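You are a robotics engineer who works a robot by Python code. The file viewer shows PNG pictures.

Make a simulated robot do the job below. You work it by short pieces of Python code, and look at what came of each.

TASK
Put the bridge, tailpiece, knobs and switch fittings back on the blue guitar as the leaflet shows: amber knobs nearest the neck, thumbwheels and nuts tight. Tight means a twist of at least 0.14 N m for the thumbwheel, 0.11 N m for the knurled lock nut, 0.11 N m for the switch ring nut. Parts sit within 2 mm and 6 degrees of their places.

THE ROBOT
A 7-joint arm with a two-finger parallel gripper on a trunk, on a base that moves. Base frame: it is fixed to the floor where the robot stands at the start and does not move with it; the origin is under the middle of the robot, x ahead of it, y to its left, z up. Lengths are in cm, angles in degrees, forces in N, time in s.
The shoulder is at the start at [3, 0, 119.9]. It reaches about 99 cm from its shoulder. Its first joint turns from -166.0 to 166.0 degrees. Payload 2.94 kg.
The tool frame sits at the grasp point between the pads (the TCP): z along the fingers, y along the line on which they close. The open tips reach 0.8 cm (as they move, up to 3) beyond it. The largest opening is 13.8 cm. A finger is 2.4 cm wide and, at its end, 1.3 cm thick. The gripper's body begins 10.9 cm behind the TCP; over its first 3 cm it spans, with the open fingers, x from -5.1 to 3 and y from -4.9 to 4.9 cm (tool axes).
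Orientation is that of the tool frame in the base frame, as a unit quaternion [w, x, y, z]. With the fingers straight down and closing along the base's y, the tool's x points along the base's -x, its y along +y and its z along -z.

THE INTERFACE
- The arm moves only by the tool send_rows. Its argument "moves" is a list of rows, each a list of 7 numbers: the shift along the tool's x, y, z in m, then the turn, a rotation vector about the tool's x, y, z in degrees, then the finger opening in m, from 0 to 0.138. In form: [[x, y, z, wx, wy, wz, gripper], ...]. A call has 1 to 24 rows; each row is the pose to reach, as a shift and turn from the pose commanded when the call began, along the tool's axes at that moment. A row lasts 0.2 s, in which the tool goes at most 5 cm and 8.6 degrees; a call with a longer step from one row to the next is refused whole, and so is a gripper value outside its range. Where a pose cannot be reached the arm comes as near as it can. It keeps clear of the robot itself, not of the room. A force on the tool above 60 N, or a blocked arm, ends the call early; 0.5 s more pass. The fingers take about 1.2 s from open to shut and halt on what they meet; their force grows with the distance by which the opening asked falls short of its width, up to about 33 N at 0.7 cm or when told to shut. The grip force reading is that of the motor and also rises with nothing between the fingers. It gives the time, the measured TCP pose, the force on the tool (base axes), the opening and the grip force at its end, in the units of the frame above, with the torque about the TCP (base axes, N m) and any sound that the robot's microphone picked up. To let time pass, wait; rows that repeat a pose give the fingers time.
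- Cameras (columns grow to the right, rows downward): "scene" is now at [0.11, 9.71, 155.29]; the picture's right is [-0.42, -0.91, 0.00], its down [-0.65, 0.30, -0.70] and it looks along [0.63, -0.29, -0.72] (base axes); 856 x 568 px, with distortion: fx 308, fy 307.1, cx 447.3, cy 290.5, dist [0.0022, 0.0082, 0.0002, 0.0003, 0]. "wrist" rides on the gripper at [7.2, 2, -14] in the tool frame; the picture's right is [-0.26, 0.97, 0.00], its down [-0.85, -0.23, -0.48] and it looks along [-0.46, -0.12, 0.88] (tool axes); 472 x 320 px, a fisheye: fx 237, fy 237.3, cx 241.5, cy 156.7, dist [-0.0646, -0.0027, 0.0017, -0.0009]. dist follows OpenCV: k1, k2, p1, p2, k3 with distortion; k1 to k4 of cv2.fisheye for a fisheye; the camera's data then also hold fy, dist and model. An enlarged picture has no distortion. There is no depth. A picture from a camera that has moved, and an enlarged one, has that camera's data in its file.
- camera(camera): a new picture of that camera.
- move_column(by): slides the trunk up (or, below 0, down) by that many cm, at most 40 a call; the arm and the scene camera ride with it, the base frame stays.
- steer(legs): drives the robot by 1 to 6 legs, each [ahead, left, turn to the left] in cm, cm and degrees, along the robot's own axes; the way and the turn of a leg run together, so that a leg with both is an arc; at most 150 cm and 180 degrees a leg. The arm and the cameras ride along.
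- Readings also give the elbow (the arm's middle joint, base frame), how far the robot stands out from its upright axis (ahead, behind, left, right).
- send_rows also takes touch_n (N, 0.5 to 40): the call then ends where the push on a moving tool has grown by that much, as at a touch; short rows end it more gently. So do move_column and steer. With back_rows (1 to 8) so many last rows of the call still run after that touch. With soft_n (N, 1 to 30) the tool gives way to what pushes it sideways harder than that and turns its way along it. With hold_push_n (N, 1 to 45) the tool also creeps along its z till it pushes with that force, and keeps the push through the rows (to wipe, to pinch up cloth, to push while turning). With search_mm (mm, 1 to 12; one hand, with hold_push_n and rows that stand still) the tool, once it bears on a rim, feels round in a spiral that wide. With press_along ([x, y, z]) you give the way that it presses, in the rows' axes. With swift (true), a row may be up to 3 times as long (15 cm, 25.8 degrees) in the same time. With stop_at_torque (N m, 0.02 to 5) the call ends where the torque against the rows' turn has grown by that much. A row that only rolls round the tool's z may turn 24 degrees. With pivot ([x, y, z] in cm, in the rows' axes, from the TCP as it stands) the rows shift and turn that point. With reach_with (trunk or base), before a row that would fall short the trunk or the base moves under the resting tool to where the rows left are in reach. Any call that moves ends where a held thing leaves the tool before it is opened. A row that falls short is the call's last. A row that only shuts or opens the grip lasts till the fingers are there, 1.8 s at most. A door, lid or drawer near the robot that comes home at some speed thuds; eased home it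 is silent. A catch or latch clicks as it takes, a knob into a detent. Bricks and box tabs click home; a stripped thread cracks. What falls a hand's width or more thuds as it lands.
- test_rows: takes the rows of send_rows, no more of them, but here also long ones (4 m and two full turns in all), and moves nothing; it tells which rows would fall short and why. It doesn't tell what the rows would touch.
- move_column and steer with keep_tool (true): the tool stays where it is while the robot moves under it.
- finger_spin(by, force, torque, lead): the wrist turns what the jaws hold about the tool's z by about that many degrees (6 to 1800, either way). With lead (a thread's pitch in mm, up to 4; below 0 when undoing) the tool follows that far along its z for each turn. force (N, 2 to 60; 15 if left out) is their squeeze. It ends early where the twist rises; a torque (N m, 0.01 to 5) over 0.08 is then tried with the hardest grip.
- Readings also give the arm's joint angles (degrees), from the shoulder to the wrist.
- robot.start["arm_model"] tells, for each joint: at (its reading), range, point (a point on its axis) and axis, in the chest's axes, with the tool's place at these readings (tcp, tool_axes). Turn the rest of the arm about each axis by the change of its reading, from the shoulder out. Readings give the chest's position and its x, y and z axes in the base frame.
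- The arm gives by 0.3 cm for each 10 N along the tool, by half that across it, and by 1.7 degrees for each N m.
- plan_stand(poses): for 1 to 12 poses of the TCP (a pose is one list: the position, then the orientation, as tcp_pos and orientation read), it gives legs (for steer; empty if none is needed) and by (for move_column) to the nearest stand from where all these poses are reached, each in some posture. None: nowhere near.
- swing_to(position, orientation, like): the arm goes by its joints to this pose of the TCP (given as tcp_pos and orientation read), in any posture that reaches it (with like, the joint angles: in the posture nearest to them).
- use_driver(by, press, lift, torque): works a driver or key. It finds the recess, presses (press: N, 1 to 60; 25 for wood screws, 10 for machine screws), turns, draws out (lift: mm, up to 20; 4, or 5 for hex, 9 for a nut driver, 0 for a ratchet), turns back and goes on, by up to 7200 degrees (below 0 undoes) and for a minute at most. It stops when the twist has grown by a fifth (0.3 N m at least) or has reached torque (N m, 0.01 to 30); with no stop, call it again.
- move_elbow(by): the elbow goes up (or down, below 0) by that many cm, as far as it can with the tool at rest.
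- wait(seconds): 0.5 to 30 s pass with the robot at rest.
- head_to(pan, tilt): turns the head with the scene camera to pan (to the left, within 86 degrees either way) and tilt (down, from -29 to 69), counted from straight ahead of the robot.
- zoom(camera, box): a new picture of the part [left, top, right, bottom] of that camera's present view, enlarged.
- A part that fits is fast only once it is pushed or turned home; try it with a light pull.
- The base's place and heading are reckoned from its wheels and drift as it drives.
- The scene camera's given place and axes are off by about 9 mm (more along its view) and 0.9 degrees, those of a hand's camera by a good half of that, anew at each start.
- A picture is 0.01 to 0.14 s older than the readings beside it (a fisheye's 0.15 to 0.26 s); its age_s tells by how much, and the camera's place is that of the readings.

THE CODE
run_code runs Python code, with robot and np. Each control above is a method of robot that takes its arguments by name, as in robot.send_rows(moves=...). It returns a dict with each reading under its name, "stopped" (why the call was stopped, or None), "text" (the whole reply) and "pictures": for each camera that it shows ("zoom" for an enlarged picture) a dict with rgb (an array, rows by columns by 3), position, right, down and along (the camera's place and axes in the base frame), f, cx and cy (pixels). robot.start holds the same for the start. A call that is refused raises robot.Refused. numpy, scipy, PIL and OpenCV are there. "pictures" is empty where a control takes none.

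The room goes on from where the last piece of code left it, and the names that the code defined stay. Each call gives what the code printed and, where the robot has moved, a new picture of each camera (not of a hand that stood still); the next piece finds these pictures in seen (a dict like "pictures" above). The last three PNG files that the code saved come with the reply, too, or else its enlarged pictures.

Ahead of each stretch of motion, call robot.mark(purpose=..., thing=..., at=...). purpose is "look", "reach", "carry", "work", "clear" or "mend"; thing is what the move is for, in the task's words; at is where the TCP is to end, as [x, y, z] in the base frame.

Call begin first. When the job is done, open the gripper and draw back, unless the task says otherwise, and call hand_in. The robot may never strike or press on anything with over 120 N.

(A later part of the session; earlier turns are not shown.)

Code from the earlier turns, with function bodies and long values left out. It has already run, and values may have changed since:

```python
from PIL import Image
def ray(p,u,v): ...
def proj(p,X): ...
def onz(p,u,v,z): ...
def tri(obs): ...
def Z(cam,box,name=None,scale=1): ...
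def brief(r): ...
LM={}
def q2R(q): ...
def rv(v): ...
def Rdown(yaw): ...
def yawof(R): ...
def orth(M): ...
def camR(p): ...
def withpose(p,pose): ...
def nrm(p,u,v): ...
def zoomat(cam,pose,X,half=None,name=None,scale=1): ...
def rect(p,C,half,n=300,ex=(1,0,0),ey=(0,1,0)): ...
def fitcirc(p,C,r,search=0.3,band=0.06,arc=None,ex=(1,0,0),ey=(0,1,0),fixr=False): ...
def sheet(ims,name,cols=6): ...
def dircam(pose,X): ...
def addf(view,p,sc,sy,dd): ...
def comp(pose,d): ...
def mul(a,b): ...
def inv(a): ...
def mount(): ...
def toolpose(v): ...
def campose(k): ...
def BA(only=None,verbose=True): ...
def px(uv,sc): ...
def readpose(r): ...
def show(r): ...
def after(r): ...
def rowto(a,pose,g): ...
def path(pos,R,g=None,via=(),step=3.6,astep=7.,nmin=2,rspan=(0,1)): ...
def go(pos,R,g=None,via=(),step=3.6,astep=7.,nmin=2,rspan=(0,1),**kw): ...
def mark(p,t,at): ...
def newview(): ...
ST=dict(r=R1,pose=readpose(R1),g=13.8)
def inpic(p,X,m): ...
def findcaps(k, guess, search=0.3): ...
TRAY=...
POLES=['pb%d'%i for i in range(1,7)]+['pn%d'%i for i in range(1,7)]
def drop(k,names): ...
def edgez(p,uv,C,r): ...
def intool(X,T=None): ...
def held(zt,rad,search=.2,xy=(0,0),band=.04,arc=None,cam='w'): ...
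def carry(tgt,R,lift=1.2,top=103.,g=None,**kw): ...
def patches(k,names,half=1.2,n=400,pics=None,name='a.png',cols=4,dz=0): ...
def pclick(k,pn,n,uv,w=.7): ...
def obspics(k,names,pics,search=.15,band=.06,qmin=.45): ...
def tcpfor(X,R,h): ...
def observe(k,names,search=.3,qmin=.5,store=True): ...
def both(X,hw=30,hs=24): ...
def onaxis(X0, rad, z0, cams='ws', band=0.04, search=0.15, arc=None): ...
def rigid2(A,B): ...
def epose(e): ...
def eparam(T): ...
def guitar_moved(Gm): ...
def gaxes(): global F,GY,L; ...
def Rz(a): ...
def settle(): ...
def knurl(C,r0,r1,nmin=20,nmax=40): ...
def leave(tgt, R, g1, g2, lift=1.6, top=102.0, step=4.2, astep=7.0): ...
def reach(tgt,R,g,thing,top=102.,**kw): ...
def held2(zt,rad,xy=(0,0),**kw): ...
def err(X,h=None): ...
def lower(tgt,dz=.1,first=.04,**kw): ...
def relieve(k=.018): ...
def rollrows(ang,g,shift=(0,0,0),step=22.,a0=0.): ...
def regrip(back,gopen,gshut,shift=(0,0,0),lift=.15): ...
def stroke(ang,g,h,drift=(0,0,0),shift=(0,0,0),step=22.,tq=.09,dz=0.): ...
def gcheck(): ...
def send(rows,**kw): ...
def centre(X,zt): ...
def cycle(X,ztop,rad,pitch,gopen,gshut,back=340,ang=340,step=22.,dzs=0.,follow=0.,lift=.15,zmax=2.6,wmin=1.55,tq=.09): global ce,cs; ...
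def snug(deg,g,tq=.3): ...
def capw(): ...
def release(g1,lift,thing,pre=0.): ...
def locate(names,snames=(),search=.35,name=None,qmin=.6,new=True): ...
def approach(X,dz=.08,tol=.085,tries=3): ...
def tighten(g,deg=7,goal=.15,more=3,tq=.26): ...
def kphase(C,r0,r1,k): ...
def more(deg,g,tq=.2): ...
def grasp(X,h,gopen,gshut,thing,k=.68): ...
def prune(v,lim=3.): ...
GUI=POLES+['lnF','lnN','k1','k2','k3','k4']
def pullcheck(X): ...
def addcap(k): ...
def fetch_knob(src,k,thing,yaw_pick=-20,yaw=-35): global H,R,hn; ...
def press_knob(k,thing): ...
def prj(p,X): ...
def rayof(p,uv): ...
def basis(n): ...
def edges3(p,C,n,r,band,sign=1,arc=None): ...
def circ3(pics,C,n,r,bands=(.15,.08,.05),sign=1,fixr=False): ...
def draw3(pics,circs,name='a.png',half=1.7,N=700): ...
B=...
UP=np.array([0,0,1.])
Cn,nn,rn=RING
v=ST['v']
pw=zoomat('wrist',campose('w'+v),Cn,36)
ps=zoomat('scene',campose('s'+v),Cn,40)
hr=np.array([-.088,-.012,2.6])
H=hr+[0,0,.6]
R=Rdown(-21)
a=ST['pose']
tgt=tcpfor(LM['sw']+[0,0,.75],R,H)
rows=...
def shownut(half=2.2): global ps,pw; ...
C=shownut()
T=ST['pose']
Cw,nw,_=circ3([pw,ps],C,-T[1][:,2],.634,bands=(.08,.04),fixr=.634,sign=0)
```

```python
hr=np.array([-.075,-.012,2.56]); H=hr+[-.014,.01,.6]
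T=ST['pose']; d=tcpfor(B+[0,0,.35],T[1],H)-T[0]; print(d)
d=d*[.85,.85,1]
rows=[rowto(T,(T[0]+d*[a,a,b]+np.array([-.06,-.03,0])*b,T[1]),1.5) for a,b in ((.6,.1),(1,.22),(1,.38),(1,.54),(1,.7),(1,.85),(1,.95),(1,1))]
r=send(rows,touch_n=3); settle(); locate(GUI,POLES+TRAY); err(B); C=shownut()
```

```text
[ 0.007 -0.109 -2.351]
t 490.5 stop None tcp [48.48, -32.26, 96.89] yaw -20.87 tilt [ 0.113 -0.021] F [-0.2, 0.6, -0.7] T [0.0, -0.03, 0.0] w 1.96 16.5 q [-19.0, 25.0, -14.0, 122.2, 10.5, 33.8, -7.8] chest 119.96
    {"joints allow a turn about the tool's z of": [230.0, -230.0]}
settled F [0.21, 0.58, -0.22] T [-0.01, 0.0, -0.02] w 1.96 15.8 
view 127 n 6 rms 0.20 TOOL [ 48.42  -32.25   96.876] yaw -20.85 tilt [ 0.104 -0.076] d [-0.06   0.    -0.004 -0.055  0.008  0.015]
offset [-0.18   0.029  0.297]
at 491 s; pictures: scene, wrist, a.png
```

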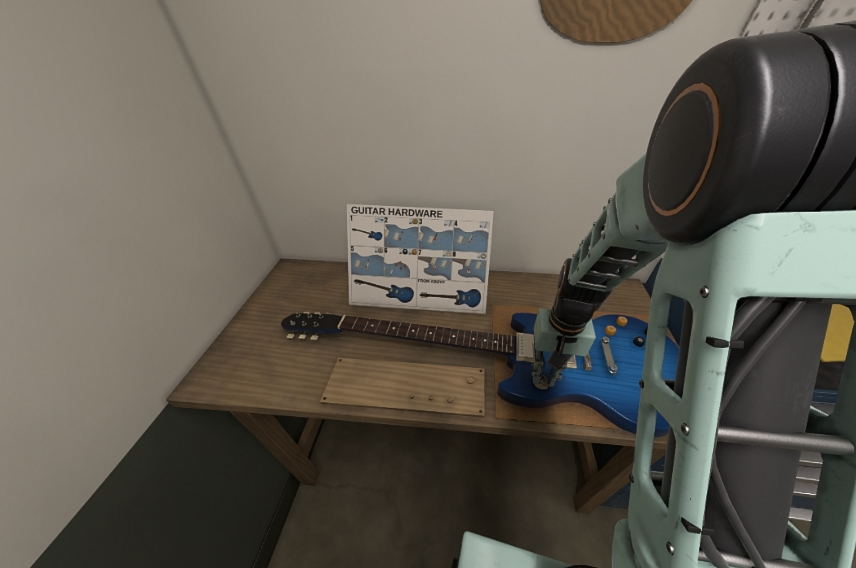

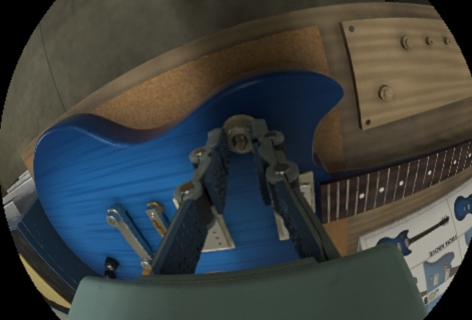

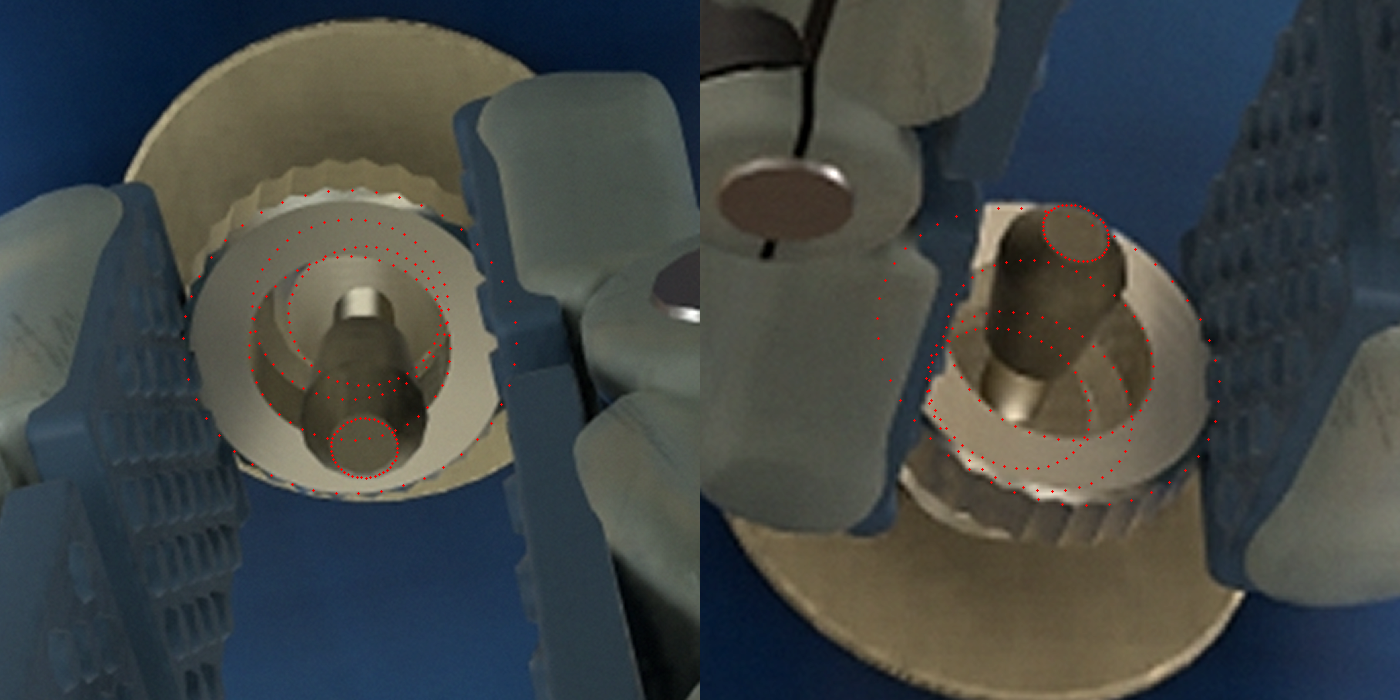

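```python
ok=approach(B,dz=.1,tol=.07); print(ok)
if ok:
    T=ST['pose']; d=tcpfor(np.r_[B[:2],92.98],T[1],H)-T[0]
    r=lower(T[0]+d*[.85,.85,1],dz=.07,touch_n=2.5); settle()
locate(GUI,POLES+TRAY); err(B); C=shownut(); held(hr[2],.634,xy=hr[:2],band=.03,search=.1)
```

```text
t 491.7 stop None tcp [48.73, -32.34, 96.59] yaw -20.87 tilt [ 0.113 -0.021] F [0.2, 0.8, 0.1] T [0.01, 0.0, 0.0] w 1.96 15.5 q [-18.9, 25.5, -13.9, 121.9, 10.6, 33.6, -7.9] chest 119.96
    {"joints allow a turn about the tool's z of": [230.0, -230.0]}
settled F [0.01, 0.12, -0.08] T [-0.01, 0.01, -0.02] w 1.96 16.1 
view 128 n 6 rms 0.38 TOOL [ 48.595 -32.288  96.645] yaw -20.91 tilt [ 0.102 -0.088] d [-0.145  0.062  0.055 -0.067  0.011 -0.043]
offset [-0.005 -0.01   0.065]
True
t 494.3 stop stopped in row 8: the force on the tool changed by as much as was asked; the commanded pose now lies on the row's line, as far along as the tool got tcp [48.64, -32.27, 96.24] yaw -20.87 tilt [ 0.113 -0.021] F [0.3, 1.0, -0.2] T [-0.03, 0.01, 0.0] w 1.96 18.4 q [-18.7, 25.9, -13.7, 122.0, 10.9, 33.1, -8.1] chest 119.96
    {"joints allow a turn about the tool's z of": [230.0, -230.0], 'stopped in row 8': "the force on the tool changed by as much as was asked; the commanded pose now lies on the row's line, as far along as the tool got"}
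settled F [0.4, 1.27, -0.16] T [-0.03, -0.01, -0.04] w 1.96 18.2 
view 129 n 6 rms 0.23 TOOL [ 48.585 -32.269  96.269] yaw -20.85 tilt [ 0.105 -0.037] d [-0.055  0.001  0.029 -0.016  0.008  0.015]
offset [-0.015  0.013 -0.311]
held [-0.073 -0.009  2.56 ] world [ 48.654 -32.305  93.709] r 0.632 q 0.78
at 495 s; pictures: scene, wrist, a.png
```

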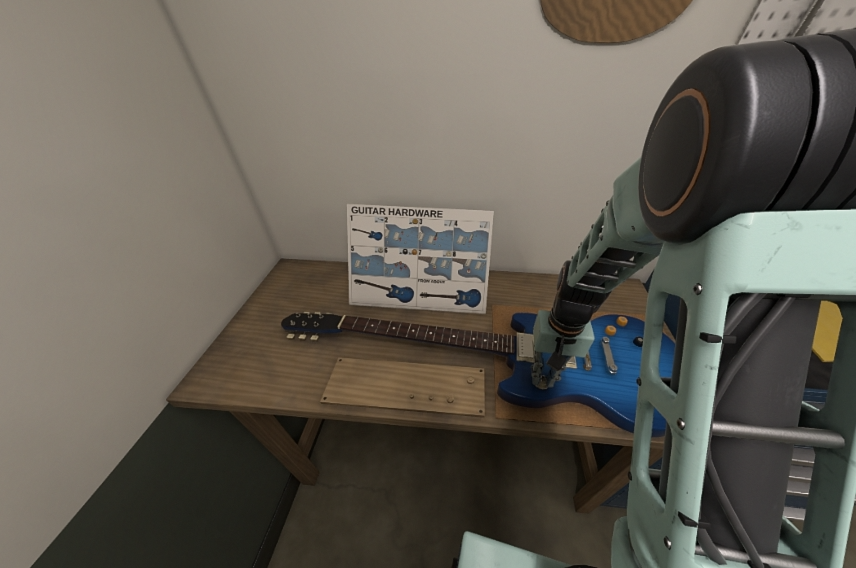

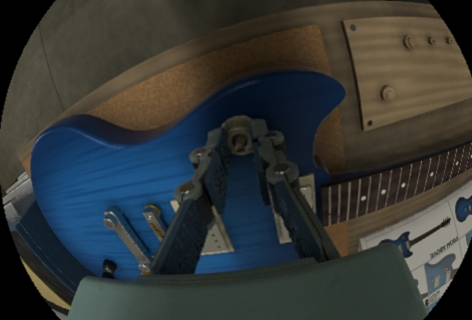

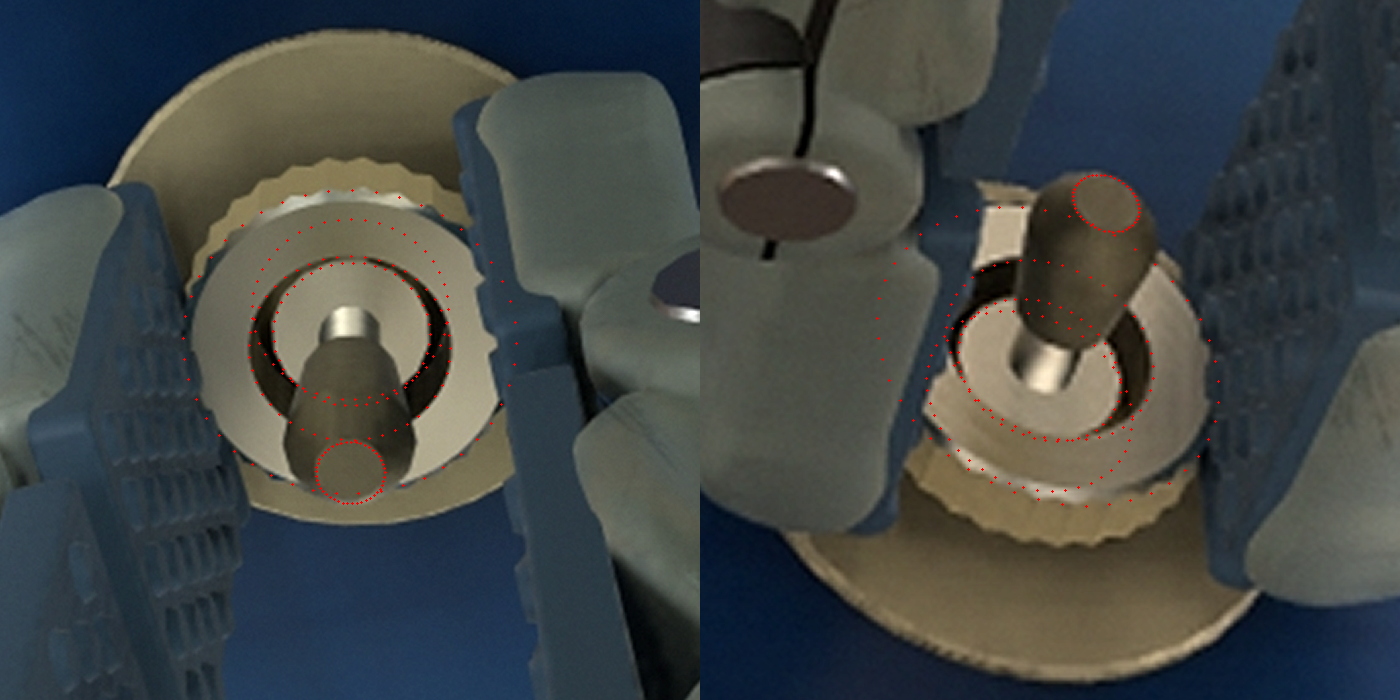

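```python
mark('work','switch ring nut',np.r_[LM['sw'][:2],95.98])
r=stroke(190,1.5,hr+[-.012,.008,0],shift=relieve(.015)+[0,0,-.06],step=18.,dz=-.04,tq=.09)
settle(); locate(GUI,POLES+TRAY); gcheck(); err(B)
def nutz(z0,show=True):
    global pw,ps
    v=ST['v']; C=np.r_[LM['sw'][:2],z0]
    z=onaxis(LM['sw'],.634,z0,cams='w',band=.03,search=.1,arc=[(55,305)])[0]
    C=np.r_[LM['sw'][:2],z]
    pw=zoomat('wrist',campose('w'+v),C,36); ps=zoomat('scene',campose('s'+v),C,40)
    draw3([pw,ps],[(C,UP,.634),(C-.06*UP,UP,1.05),(LM['sw'],UP,.2),(B,UP,.5)],half=2.2)
    return z
zt=nutz(93.67)
```

```text
t 497.6 stop None tcp [48.72, -32.42, 96.29] yaw 149.04 tilt [ 0.221 -0.061] F [0.2, 0.1, -1.2] T [0.01, -0.01, 0.04] w 1.96 18.9 q [-53.7, 40.3, -57.3, 121.9, 49.8, 45.5, 148.9] chest 119.99
    {"joints allow a turn about the tool's z of": [40.0, -360.0]}
settled F [0.0, -0.26, 0.16] T [0.03, 0.01, -0.01] w 1.96 18.5 
view 130 n 10 rms 0.44 TOOL [ 48.706 -32.329  96.224] yaw 149.01 tilt [ 0.226 -0.122] d [-0.004  0.091 -0.066 -0.141  0.136 -0.028]
scene res 4 [ 0.001 -0.001]; [-0.003 -0.001  0.063  0.001 -0.011 -0.002]
offset [-0.045  0.029 -0.356]
w z 93.746 side [-0.001 -0.001] r 0.628 q 0.97
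at 498 s; pictures: scene, wrist, a.png
```

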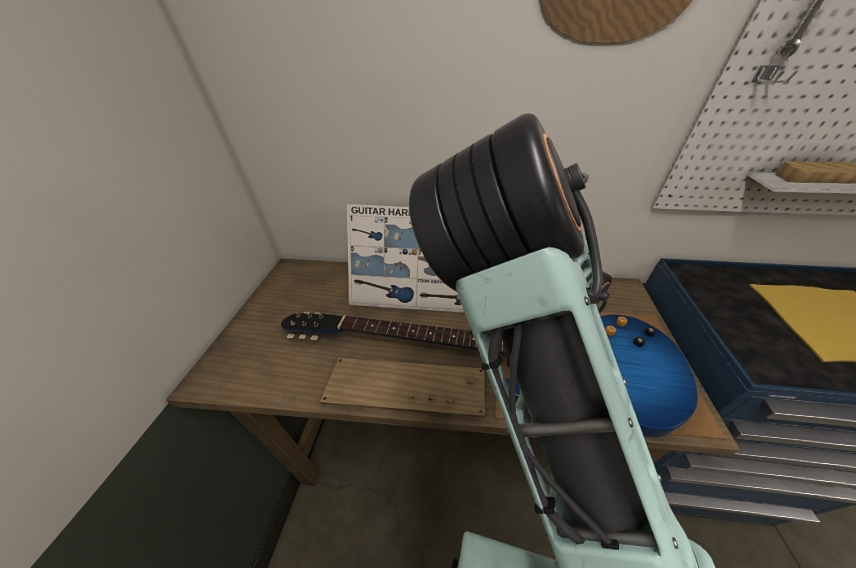

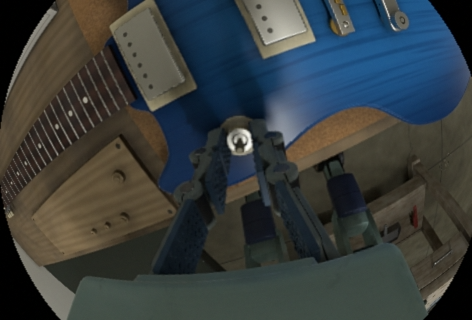

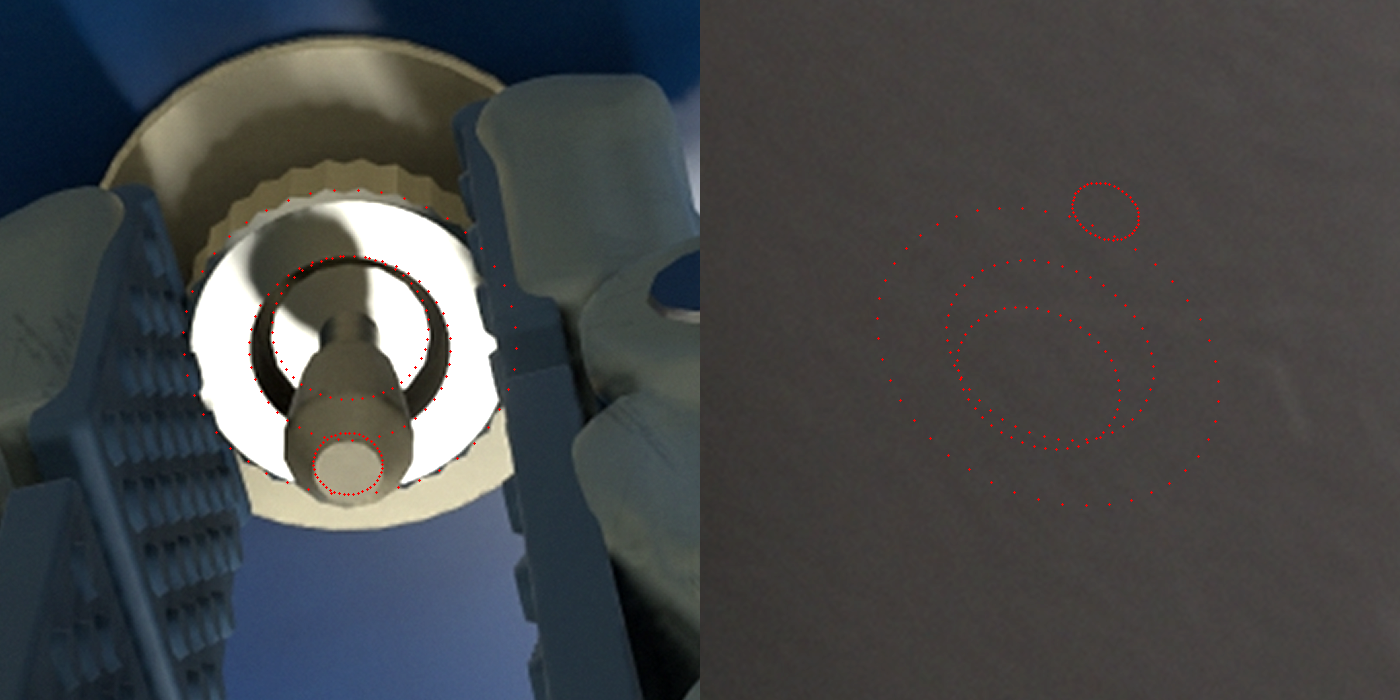

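```python
X=LM['sw'].copy(); zt=93.67
ST['c']=np.zeros(3); ce,_=centre(X,zt); cs=ce.copy()
ok=cycle(X,zt,.634,.075,2.8,1.5,back=340,ang=340,step=22.,dzs=0.,follow=1.,lift=.1,zmax=2.72,wmin=1.8); print(ok)
if ok: zt-=.075*340/360
else: locate(GUI,POLES+TRAY)
nutz(zt)
```

```text
axis in tool [-0.033  0.012  2.554]
t 503.0 stop None tcp [48.65, -32.32, 96.08] yaw 128.82 tilt [ 0.261 -0.252] F [-0.7, -0.7, 0.1] T [-0.01, 0.0, 0.02] w 2.04 19.0 q [13.1, 27.4, 23.2, 121.9, -19.1, 33.8, -131.3] chest 119.94
    {"joints allow a turn about the tool's z of": [360.0, -80.0]}
view 131 n 9 rms 0.53 TOOL [ 48.702 -32.346  96.103] yaw 129.00 tilt [ 0.206 -0.253] d [ 0.052 -0.026  0.023 -0.002  0.055  0.187]
axis in tool [-0.045  0.004  2.433]
t 506.8 stop None tcp [48.74, -32.26, 96.05] yaw 149.04 tilt [0.141 0.08 ] F [-2.3, 0.0, -0.1] T [-0.01, 0.01, 0.04] w 2.04 19.2 q [-53.3, 40.3, -57.0, 121.8, 49.9, 45.6, 148.8] chest 119.97
    {"joints allow a turn about the tool's z of": [40.0, -360.0]}
settled F [-1.38, -0.66, -0.22] T [0.04, 0.02, 0.01] w 2.04 19.1 
view 132 n 10 rms 0.23 TOOL [ 48.725 -32.34   96.071] yaw 149.09 tilt [0.132 0.045] d [-0.015 -0.08   0.021 -0.035  0.009 -0.054]
scene res 4 [-0.  0.]; [ 0.001 -0.002  0.023 -0.002 -0.007 -0.003]
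axis in tool [-0.048  0.016  2.472]
w z 93.655 side [0.002 0.002] r 0.628 q 0.79
True
w z 93.655 side [0.002 0.002] r 0.627 q 0.97
at 507 s; pictures: scene, wrist, a.png
```

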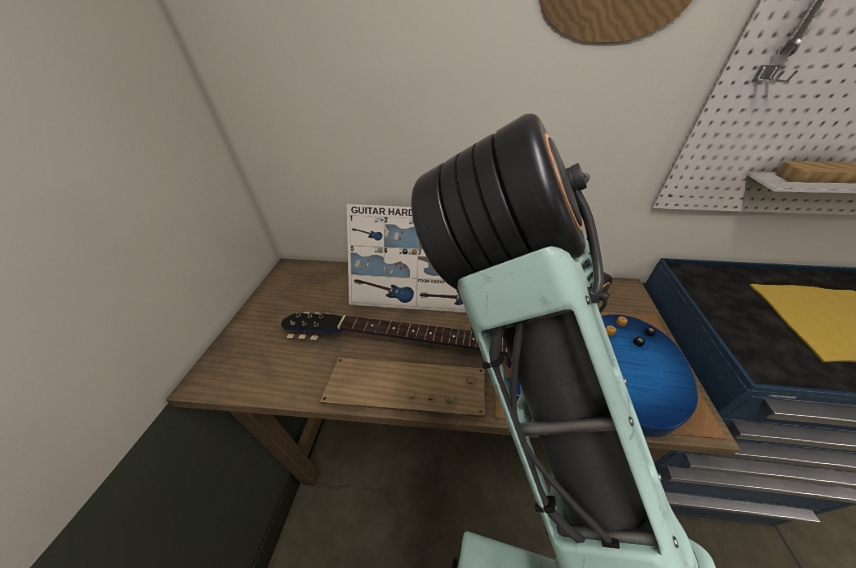

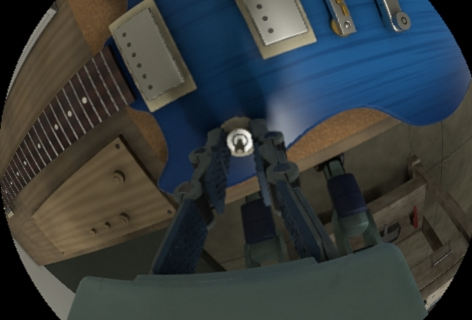

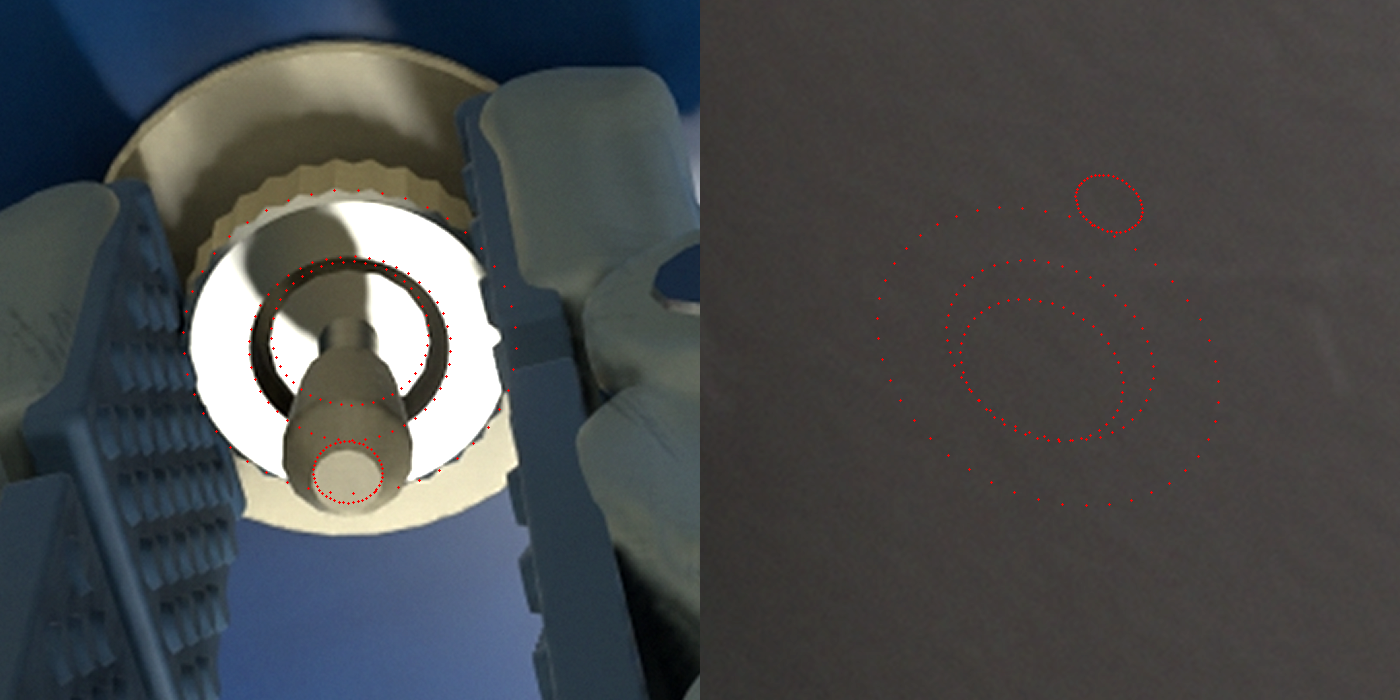

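```python
for i in range(2):
    ok=cycle(X,zt,.634,.08,2.8,1.5,back=340,ang=340,step=22. if i==0 else 18.,dzs=.04,follow=.5,lift=.1,zmax=2.72,wmin=1.8); print(ok)
    if not ok: break
    zt-=.08*340/360
locate(GUI,POLES+TRAY); nutz(zt)
```

```text
t 512.0 stop None tcp [48.72, -32.4, 96.22] yaw 128.92 tilt [ 0.31  -0.148] F [-0.5, -0.1, -0.2] T [-0.01, 0.04, 0.01] w 2.0 19.4 q [12.4, 27.3, 22.4, 121.8, -18.5, 33.8, -132.1] chest 120.02
    {"joints allow a turn about the tool's z of": [360.0, -80.0]}
view 133 n 9 rms 0.27 TOOL [ 48.715 -32.381  96.157] yaw 129.03 tilt [ 0.25  -0.153] d [-0.005  0.019 -0.063 -0.006  0.06   0.112]
axis in tool [-0.079 -0.003  2.557]
t 515.8 stop None tcp [48.68, -32.39, 96.08] yaw 148.79 tilt [ 0.472 -0.013] F [-0.5, 1.7, 1.1] T [0.09, -0.03, -0.01] w 1.94 18.7 q [-54.0, 40.7, -57.9, 122.0, 50.7, 45.6, 148.5] chest 119.95
    {"joints allow a turn about the tool's z of": [40.0, -360.0]}
settled F [-0.68, 2.62, 0.37] T [0.13, 0.0, 0.0] w 1.94 19.1 
view 134 n 10 rms 0.30 TOOL [ 48.722 -32.331  96.094] yaw 148.75 tilt [ 0.378 -0.288] d [ 0.042  0.049  0.014 -0.054  0.033 -0.034]
scene res 3 [-0.    -0.001]; [-0.     0.005  0.002  0.006 -0.001  0.004]
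axis in tool [-0.058  0.015  2.57 ]
w z 93.552 side [0.003 0.002] r 0.627 q 0.81
True
t 521.0 stop None tcp [48.64, -32.22, 96.07] yaw 128.97 tilt [ 0.103 -0.049] F [0.9, 0.3, 0.4] T [-0.04, 0.0, -0.02] w 2.04 18.9 q [13.2, 27.3, 23.3, 122.1, -18.8, 33.9, -131.8] chest 120.0
    {"joints allow a turn about the tool's z of": [360.0, -80.0]}
view 135 n 9 rms 0.22 TOOL [ 48.604 -32.238  96.192] yaw 129.02 tilt [ 0.146 -0.054] d [-0.036 -0.018  0.122 -0.005 -0.042  0.052]
axis in tool [0.108 0.    2.669]
t 524.3 stop stopped in row 14: the torque grew by the amount asked; the commanded pose is now the measured one tcp [48.64, -32.52, 96.09] yaw -88.54 tilt [-0.082  0.08 ] F [-0.9, 0.1, 0.0] T [0.03, 0.03, -0.09] w 1.97 17.9 q [-33.0, 29.2, -31.0, 121.5, 25.5, 35.8, 46.3] chest 119.94
    {"joints allow a turn about the tool's z of": [160.0, -300.0], 'stopped in row 14': 'the torque grew by the amount asked; the commanded pose is now the measured one'}
settled F [-0.6, 0.69, -0.26] T [0.0, 0.02, -0.03] w 1.97 17.2 
view 136 n 11 rms 0.24 TOOL [ 48.682 -32.52   96.147] yaw -88.40 tilt [-0.102  0.07 ] d [ 0.042 -0.     0.057 -0.009  0.02  -0.019]
scene res 6 [0.    0.001]; scene res 4 [ 0.    -0.001]; [-0.001  0.003  0.007 -0.001 -0.001  0.004]
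False
view 137 n 11 rms 0.25 TOOL [ 48.682 -32.52   96.148] yaw -88.40 tilt [-0.103  0.071] d [ 0.042 -0.     0.058 -0.009  0.021 -0.018]
w z 93.391 side [-0.033  0.008] r 0.627 q 1.00
at 525 s; pictures: scene, wrist, a.png
```

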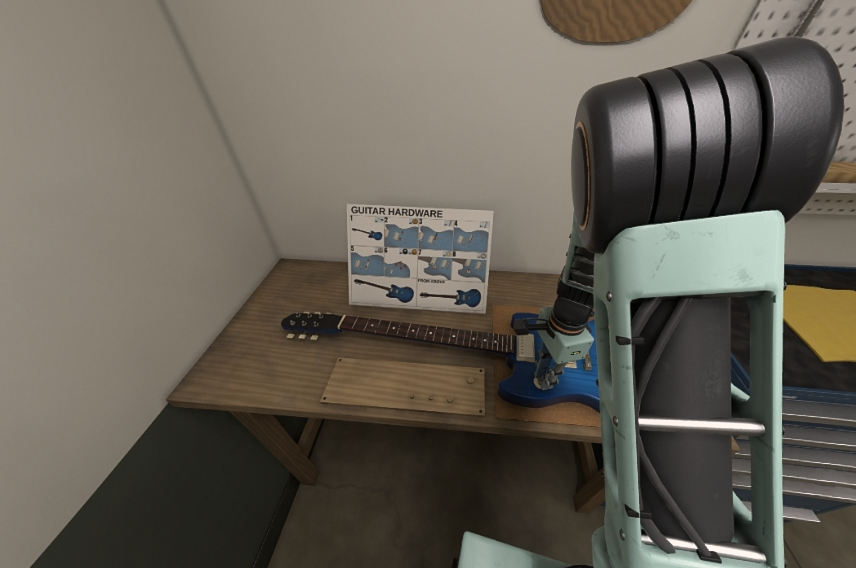

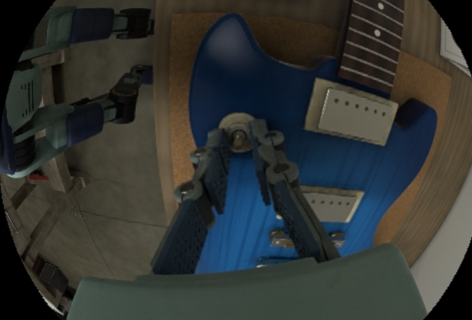

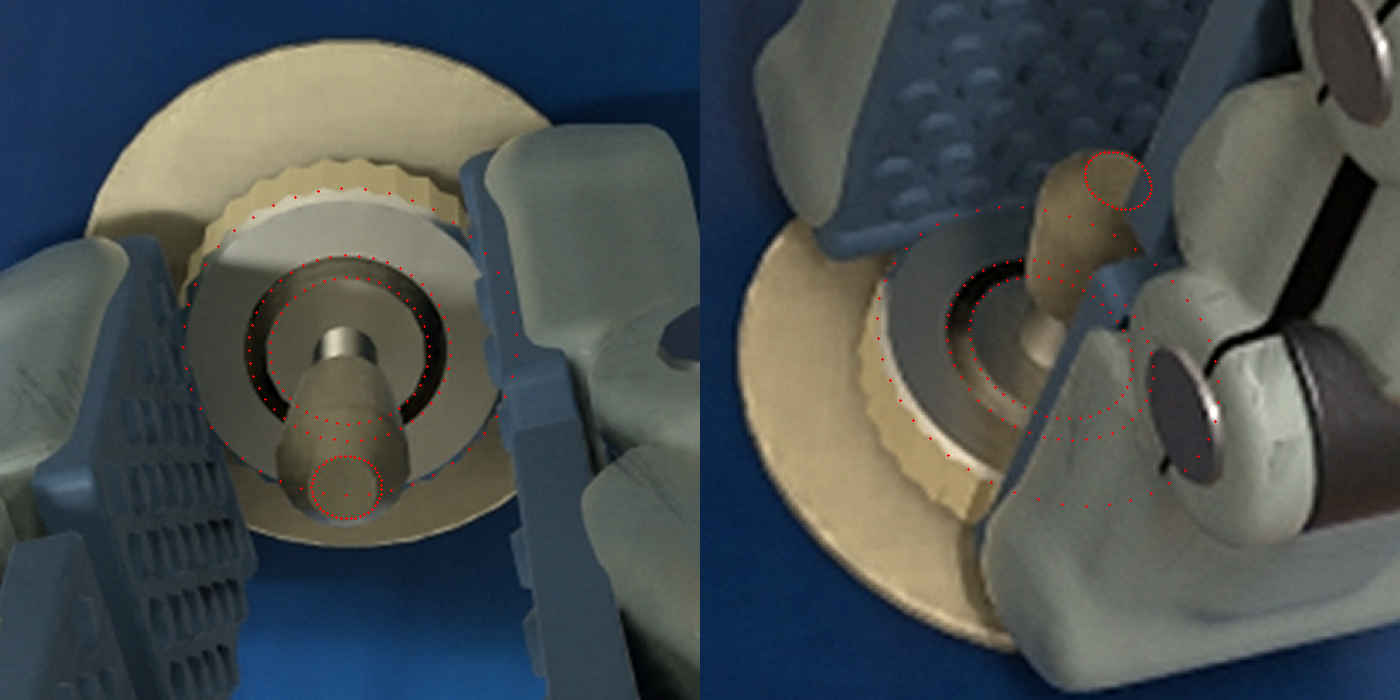

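```python
h=intool(np.r_[X[:2],93.4]); print(h)
s=[float(.7*h[0]/100),0,.0015]
r=send([[0,0,0,0,0,0,.026],s+[0,0,0,.026],s+[0,0,0,.026],s+[0,0,0,.011]])
locate(GUI,POLES+TRAY); print(intool(np.r_[X[:2],93.4])); nutz(93.4)
```

```text
[0.2   0.016 2.748]
t 526.2 stop None tcp [48.69, -32.37, 95.97] yaw -88.38 tilt [-0.082  0.08 ] F [-1.4, 0.2, -0.6] T [0.0, 0.05, 0.04] w 1.97 25.2 q [-33.1, 29.3, -30.9, 121.5, 25.6, 35.7, 46.4] chest 119.94
    {'mean force': [-0.26, 0.07, -0.11], "joints allow a turn about the tool's z of": [160.0, -300.0]}
view 138 n 11 rms 0.23 TOOL [ 48.676 -32.393  96.003] yaw -88.39 tilt [-0.057  0.051] d [-0.014 -0.023  0.033 -0.029 -0.025 -0.009]
[0.073 0.017 2.603]
w z 93.368 side [-0.032  0.008] r 0.632 q 0.97
at 526 s; pictures: scene, wrist, a.png
```

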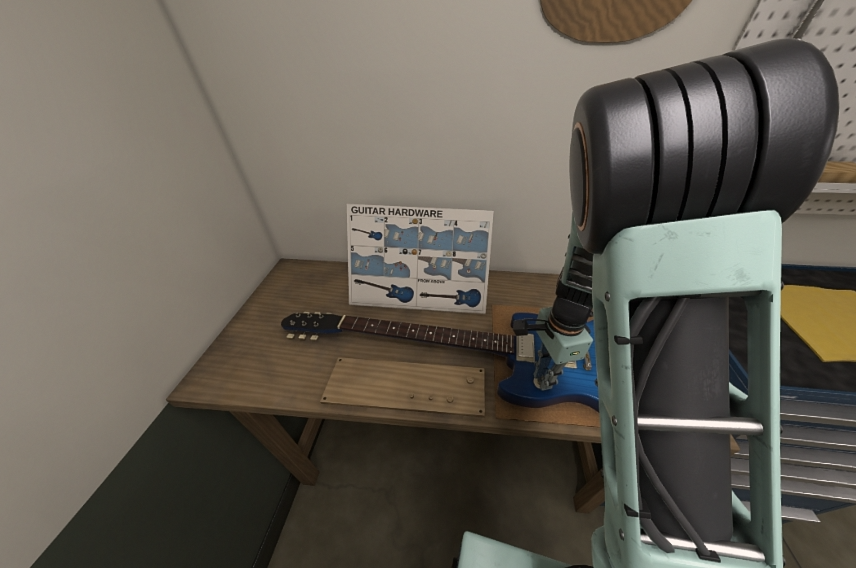

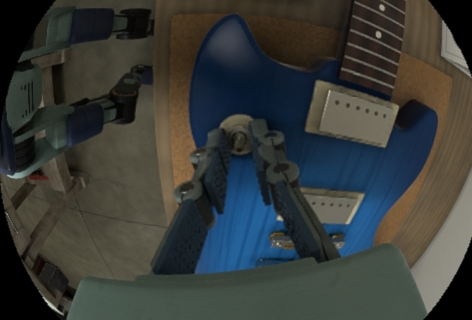

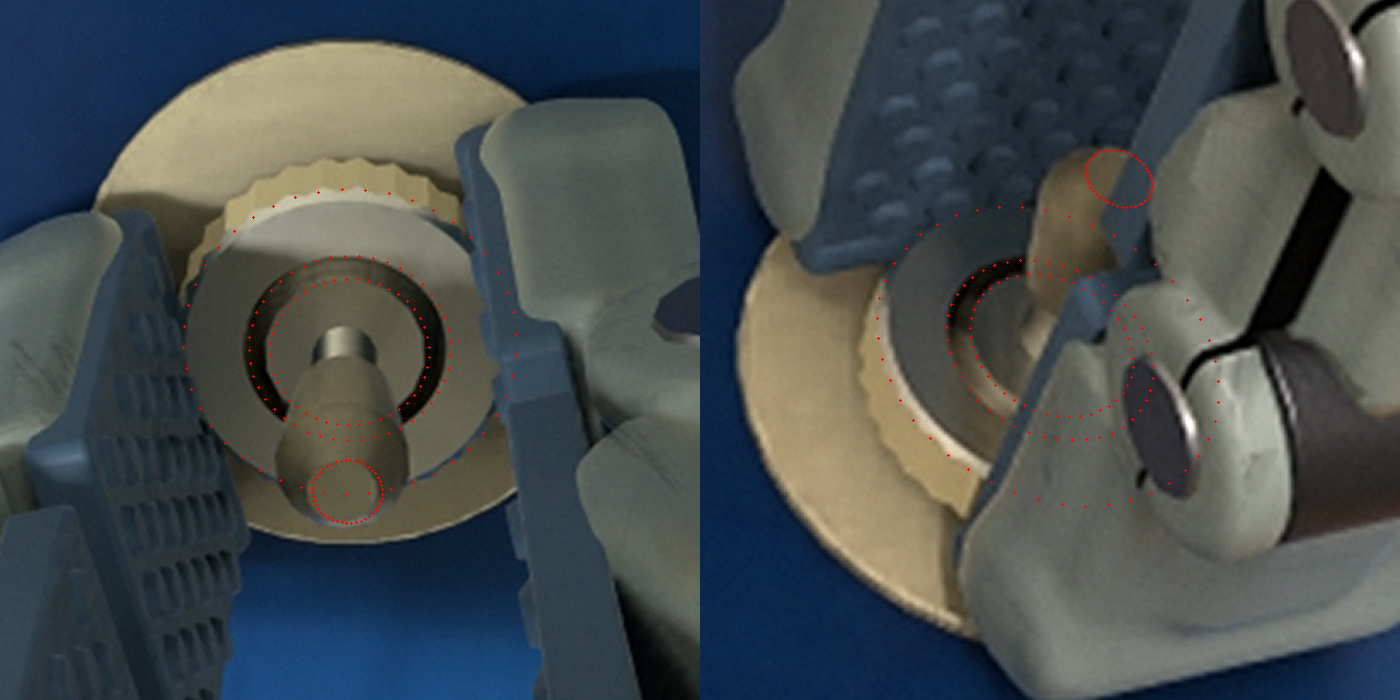

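```python
Ck=np.r_[X[:2]+[-.03,.005],93.33]
k0=kphase(Ck,1.0,1.08,(28,30,32,34,36))
t,st=tighten(1.1,deg=9,tq=.18)
locate(GUI,POLES+TRAY); gcheck(); k1=kphase(Ck,1.0,1.08,(28,30,32,34,36))
Image.fromarray(np.hstack([k0,k1])).save('a.png')
```

```text
knurl {28: (-1.06, 5), 30: (-5.75, 21), 32: (-0.55, 13), 34: (0.14, 12), 36: (4.64, 24)}
t 529.6 stop None tcp [48.67, -32.37, 95.97] yaw -97.29 tilt [-0.076  0.086] F [-0.6, 0.4, -0.7] T [-0.01, 0.02, 0.21] w 1.97 25.2 q [-34.7, 29.8, -32.9, 121.6, 27.4, 36.1, 53.6] chest 119.94
    {"joints allow a turn about the tool's z of": [150.0, -300.0]}
settled F [-0.56, -0.16, 0.22] T [0.0, -0.01, 0.15] w 1.97 25.8 
twist [0.21, 0.15]
view 139 n 12 rms 0.26 TOOL [ 48.657 -32.394  96.   ] yaw -97.38 tilt [-0.042  0.054] d [-0.013 -0.024  0.03  -0.032 -0.033 -0.003]
scene res 6 [0.    0.001]; scene res 4 [-0.    -0.001]; [-0.002  0.001  0.009 -0.002 -0.001 -0.001]
knurl {28: (-6.28, 17), 30: (-0.58, 28), 32: (5.17, 12), 34: (1.73, 27), 36: (-4.0, 42)}
at 530 s; pictures: scene, wrist, a.png
```

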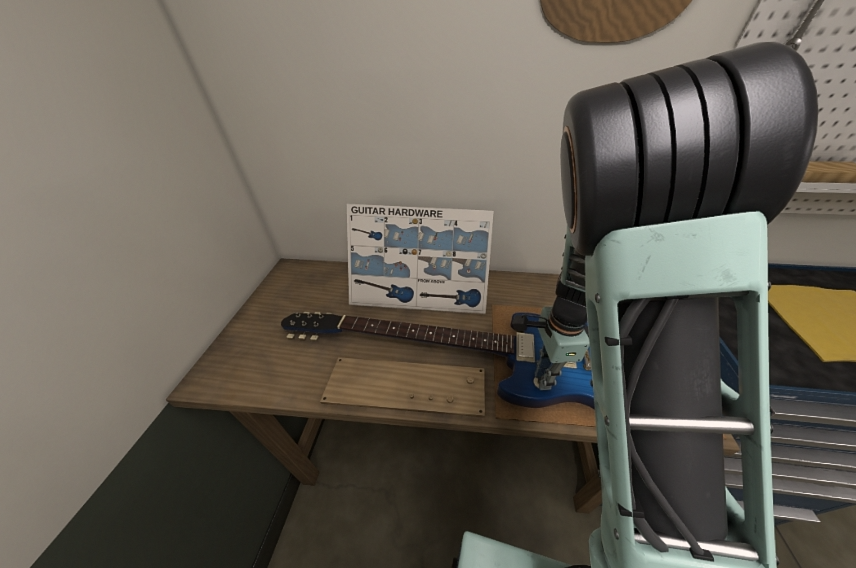

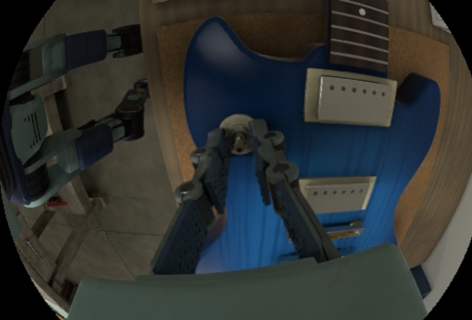

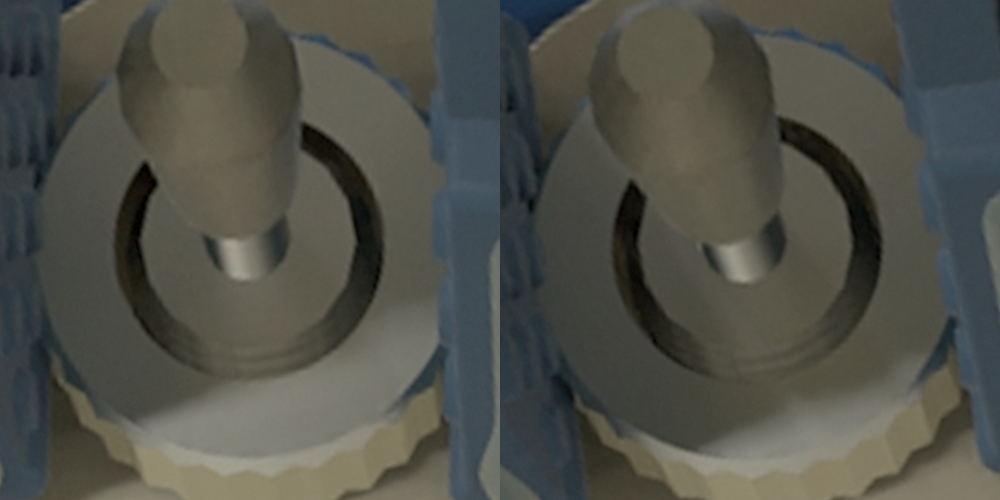

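```python
t,st=more(4,1.1,tq=.12)
locate(GUI,POLES+TRAY); gcheck(); k2=kphase(Ck,1.0,1.08,(28,30,32,34,36))
Image.fromarray(np.hstack([k0,k1,k2])).save('a.png')
```

```text
t 531.3 stop None tcp [48.66, -32.39, 95.97] yaw -100.87 tilt [-0.058  0.25 ] F [0.6, 0.0, 0.4] T [0.02, 0.04, 0.2] w 1.97 26.1 q [-35.2, 30.0, -33.7, 121.6, 28.2, 36.3, 56.5] chest 119.94
    {"joints allow a turn about the tool's z of": [150.0, -310.0]}
settled F [0.25, 0.04, 0.12] T [-0.01, -0.09, 0.09] w 1.97 25.5 
twist [0.2, 0.09]
view 140 n 12 rms 0.20 TOOL [ 48.661 -32.416  96.007] yaw -101.14 tilt [-0.135  0.193] d [ 0.001 -0.026  0.037  0.016 -0.01   0.051]
scene res 6 [-0.     0.001]; scene res 4 [-0.    -0.001]; [-0.001  0.001  0.008 -0.001 -0.001  0.   ]
knurl {28: (4.89, 22), 30: (-2.6, 32), 32: (3.03, 18), 34: (-1.15, 32), 36: (3.11, 50)}
at 532 s; pictures: scene, wrist, a.png
```

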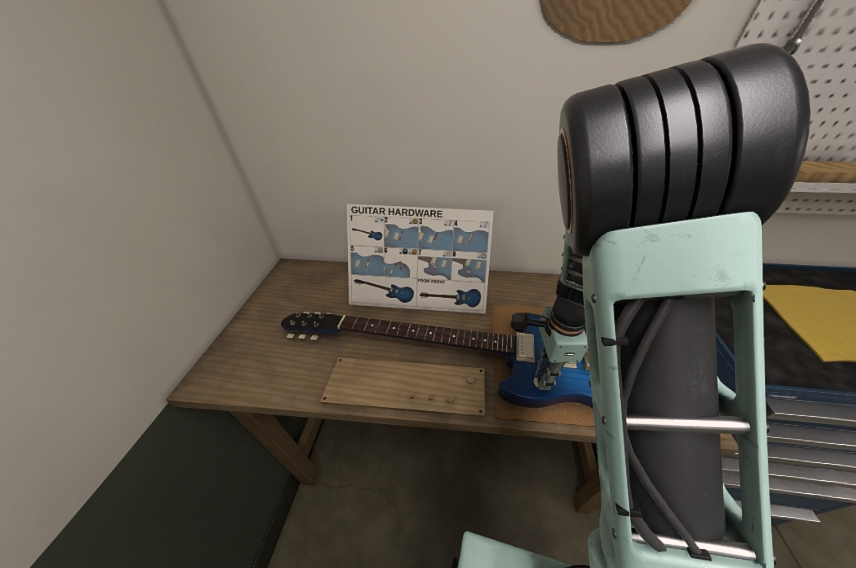

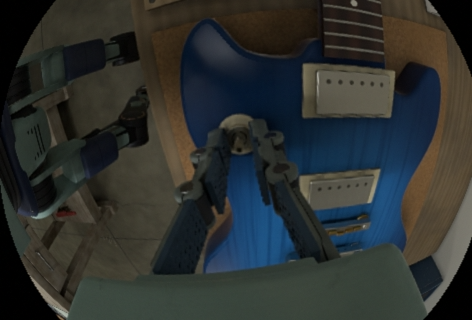

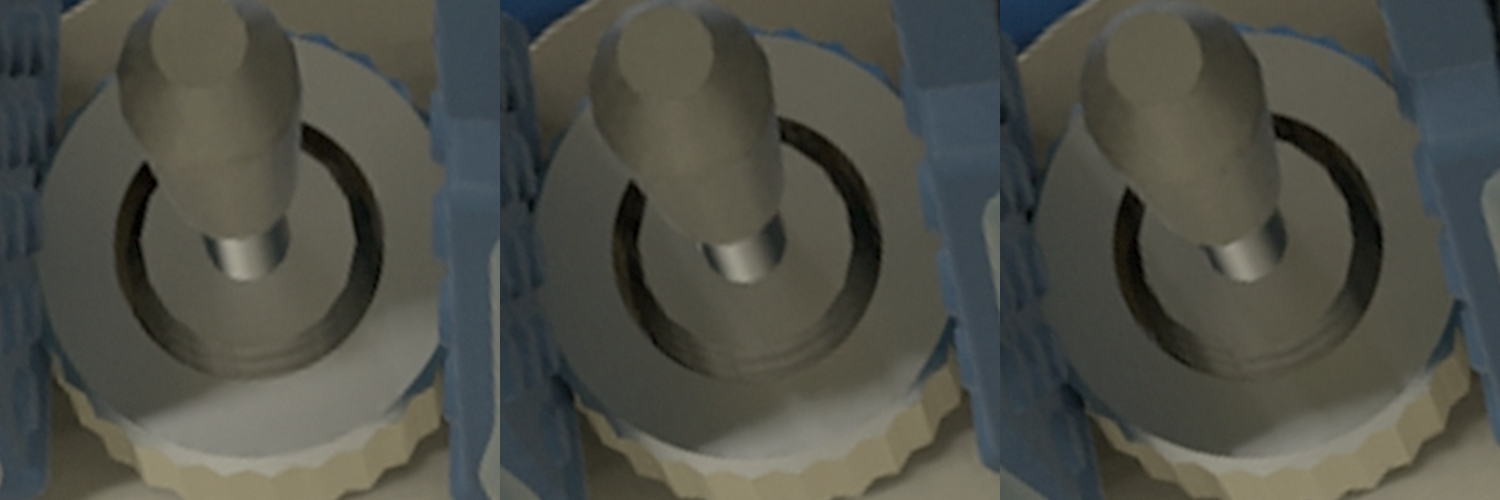

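```python
a=ST['pose']; end=np.array([44.,-36.,111.])
mark('clear','switch ring nut',end)
rows=[rowto(a,a,3.2),rowto(a,(a[0]+[0,0,1.0],a[1]),3.2),rowto(a,(a[0]+[0,0,3.0],a[1]),3.6)]
b=(a[0]+[0,0,3.0],a[1]); ST['pose']=b; g0=ST['g']; ST['g']=3.6
rs=path(end,Rdown(-70),9.,via=[b[0]+[0,0,5]],step=3.2,rspan=(.15,1)); ST['pose']=a; ST['g']=g0
for x in rs: rows.append(rowto(a,mul(b,(np.array(x[:3])*100,rv(x[3:6]))),x[6]*100))
print(np.round(rows,3))
r=send(rows); settle(); locate(GUI,POLES+TRAY); gcheck()
v=ST['v']
zoomat('wrist',campose('w'+v),np.array([53,-48,93.5]),70,'z1.png',2)
zoomat('wrist',campose('w'+v),np.array([57.5,-61,93.5]),50,'z2.png',1.6)
Z('scene',[510,310,650,403],'z3.png',1.6);
```

```text
[[  0.      0.      0.      0.      0.      0.      0.032]
 [  0.     -0.     -0.01    0.      0.      0.      0.032]
 [  0.     -0.     -0.03    0.      0.      0.      0.036]
 [  0.     -0.     -0.045   0.      0.      0.      0.036]
 [ -0.     -0.001  -0.063  -0.013  -0.022  -3.267   0.043]
 [ -0.006  -0.006  -0.085  -0.037  -0.062  -9.448   0.057]
 [ -0.017  -0.015  -0.106  -0.063  -0.107 -16.2     0.073]
 [ -0.028  -0.025  -0.125  -0.087  -0.147 -22.381   0.086]
 [ -0.037  -0.033  -0.139  -0.106  -0.18  -27.278   0.09 ]
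 [ -0.044  -0.039  -0.15   -0.121  -0.205 -31.145   0.09 ]]
t 534.7 stop None tcp [44.19, -35.88, 110.84] yaw -70.46 tilt [ 0.094 -0.066] F [-0.2, 0.4, -0.5] T [0.03, -0.03, -0.02] w 9.06 0.1 q [-36.7, 7.0, -39.8, 119.7, 5.6, 54.9, 38.2] chest 119.94
    {"joints allow a turn about the tool's z of": [190.0, -210.0]}
settled F [0.05, 0.08, -0.09] T [0.01, -0.01, 0.02] w 9.06 0.1 
view 141 n 13 rms 0.33 TOOL [ 44.087 -35.82  110.89 ] yaw -70.57 tilt [ 0.038 -0.107] d [-0.113  0.05   0.06  -0.04   0.056  0.056]
scene res 6 [-0.     0.001]; scene res 6 [-0. -0.]; scene res 4 [ 0.001 -0.   ]; [-0.003  0.002  0.012 -0.003 -0.    -0.   ]
at 535 s; pictures: scene, wrist, z1.png, z2.png, z3.png
```

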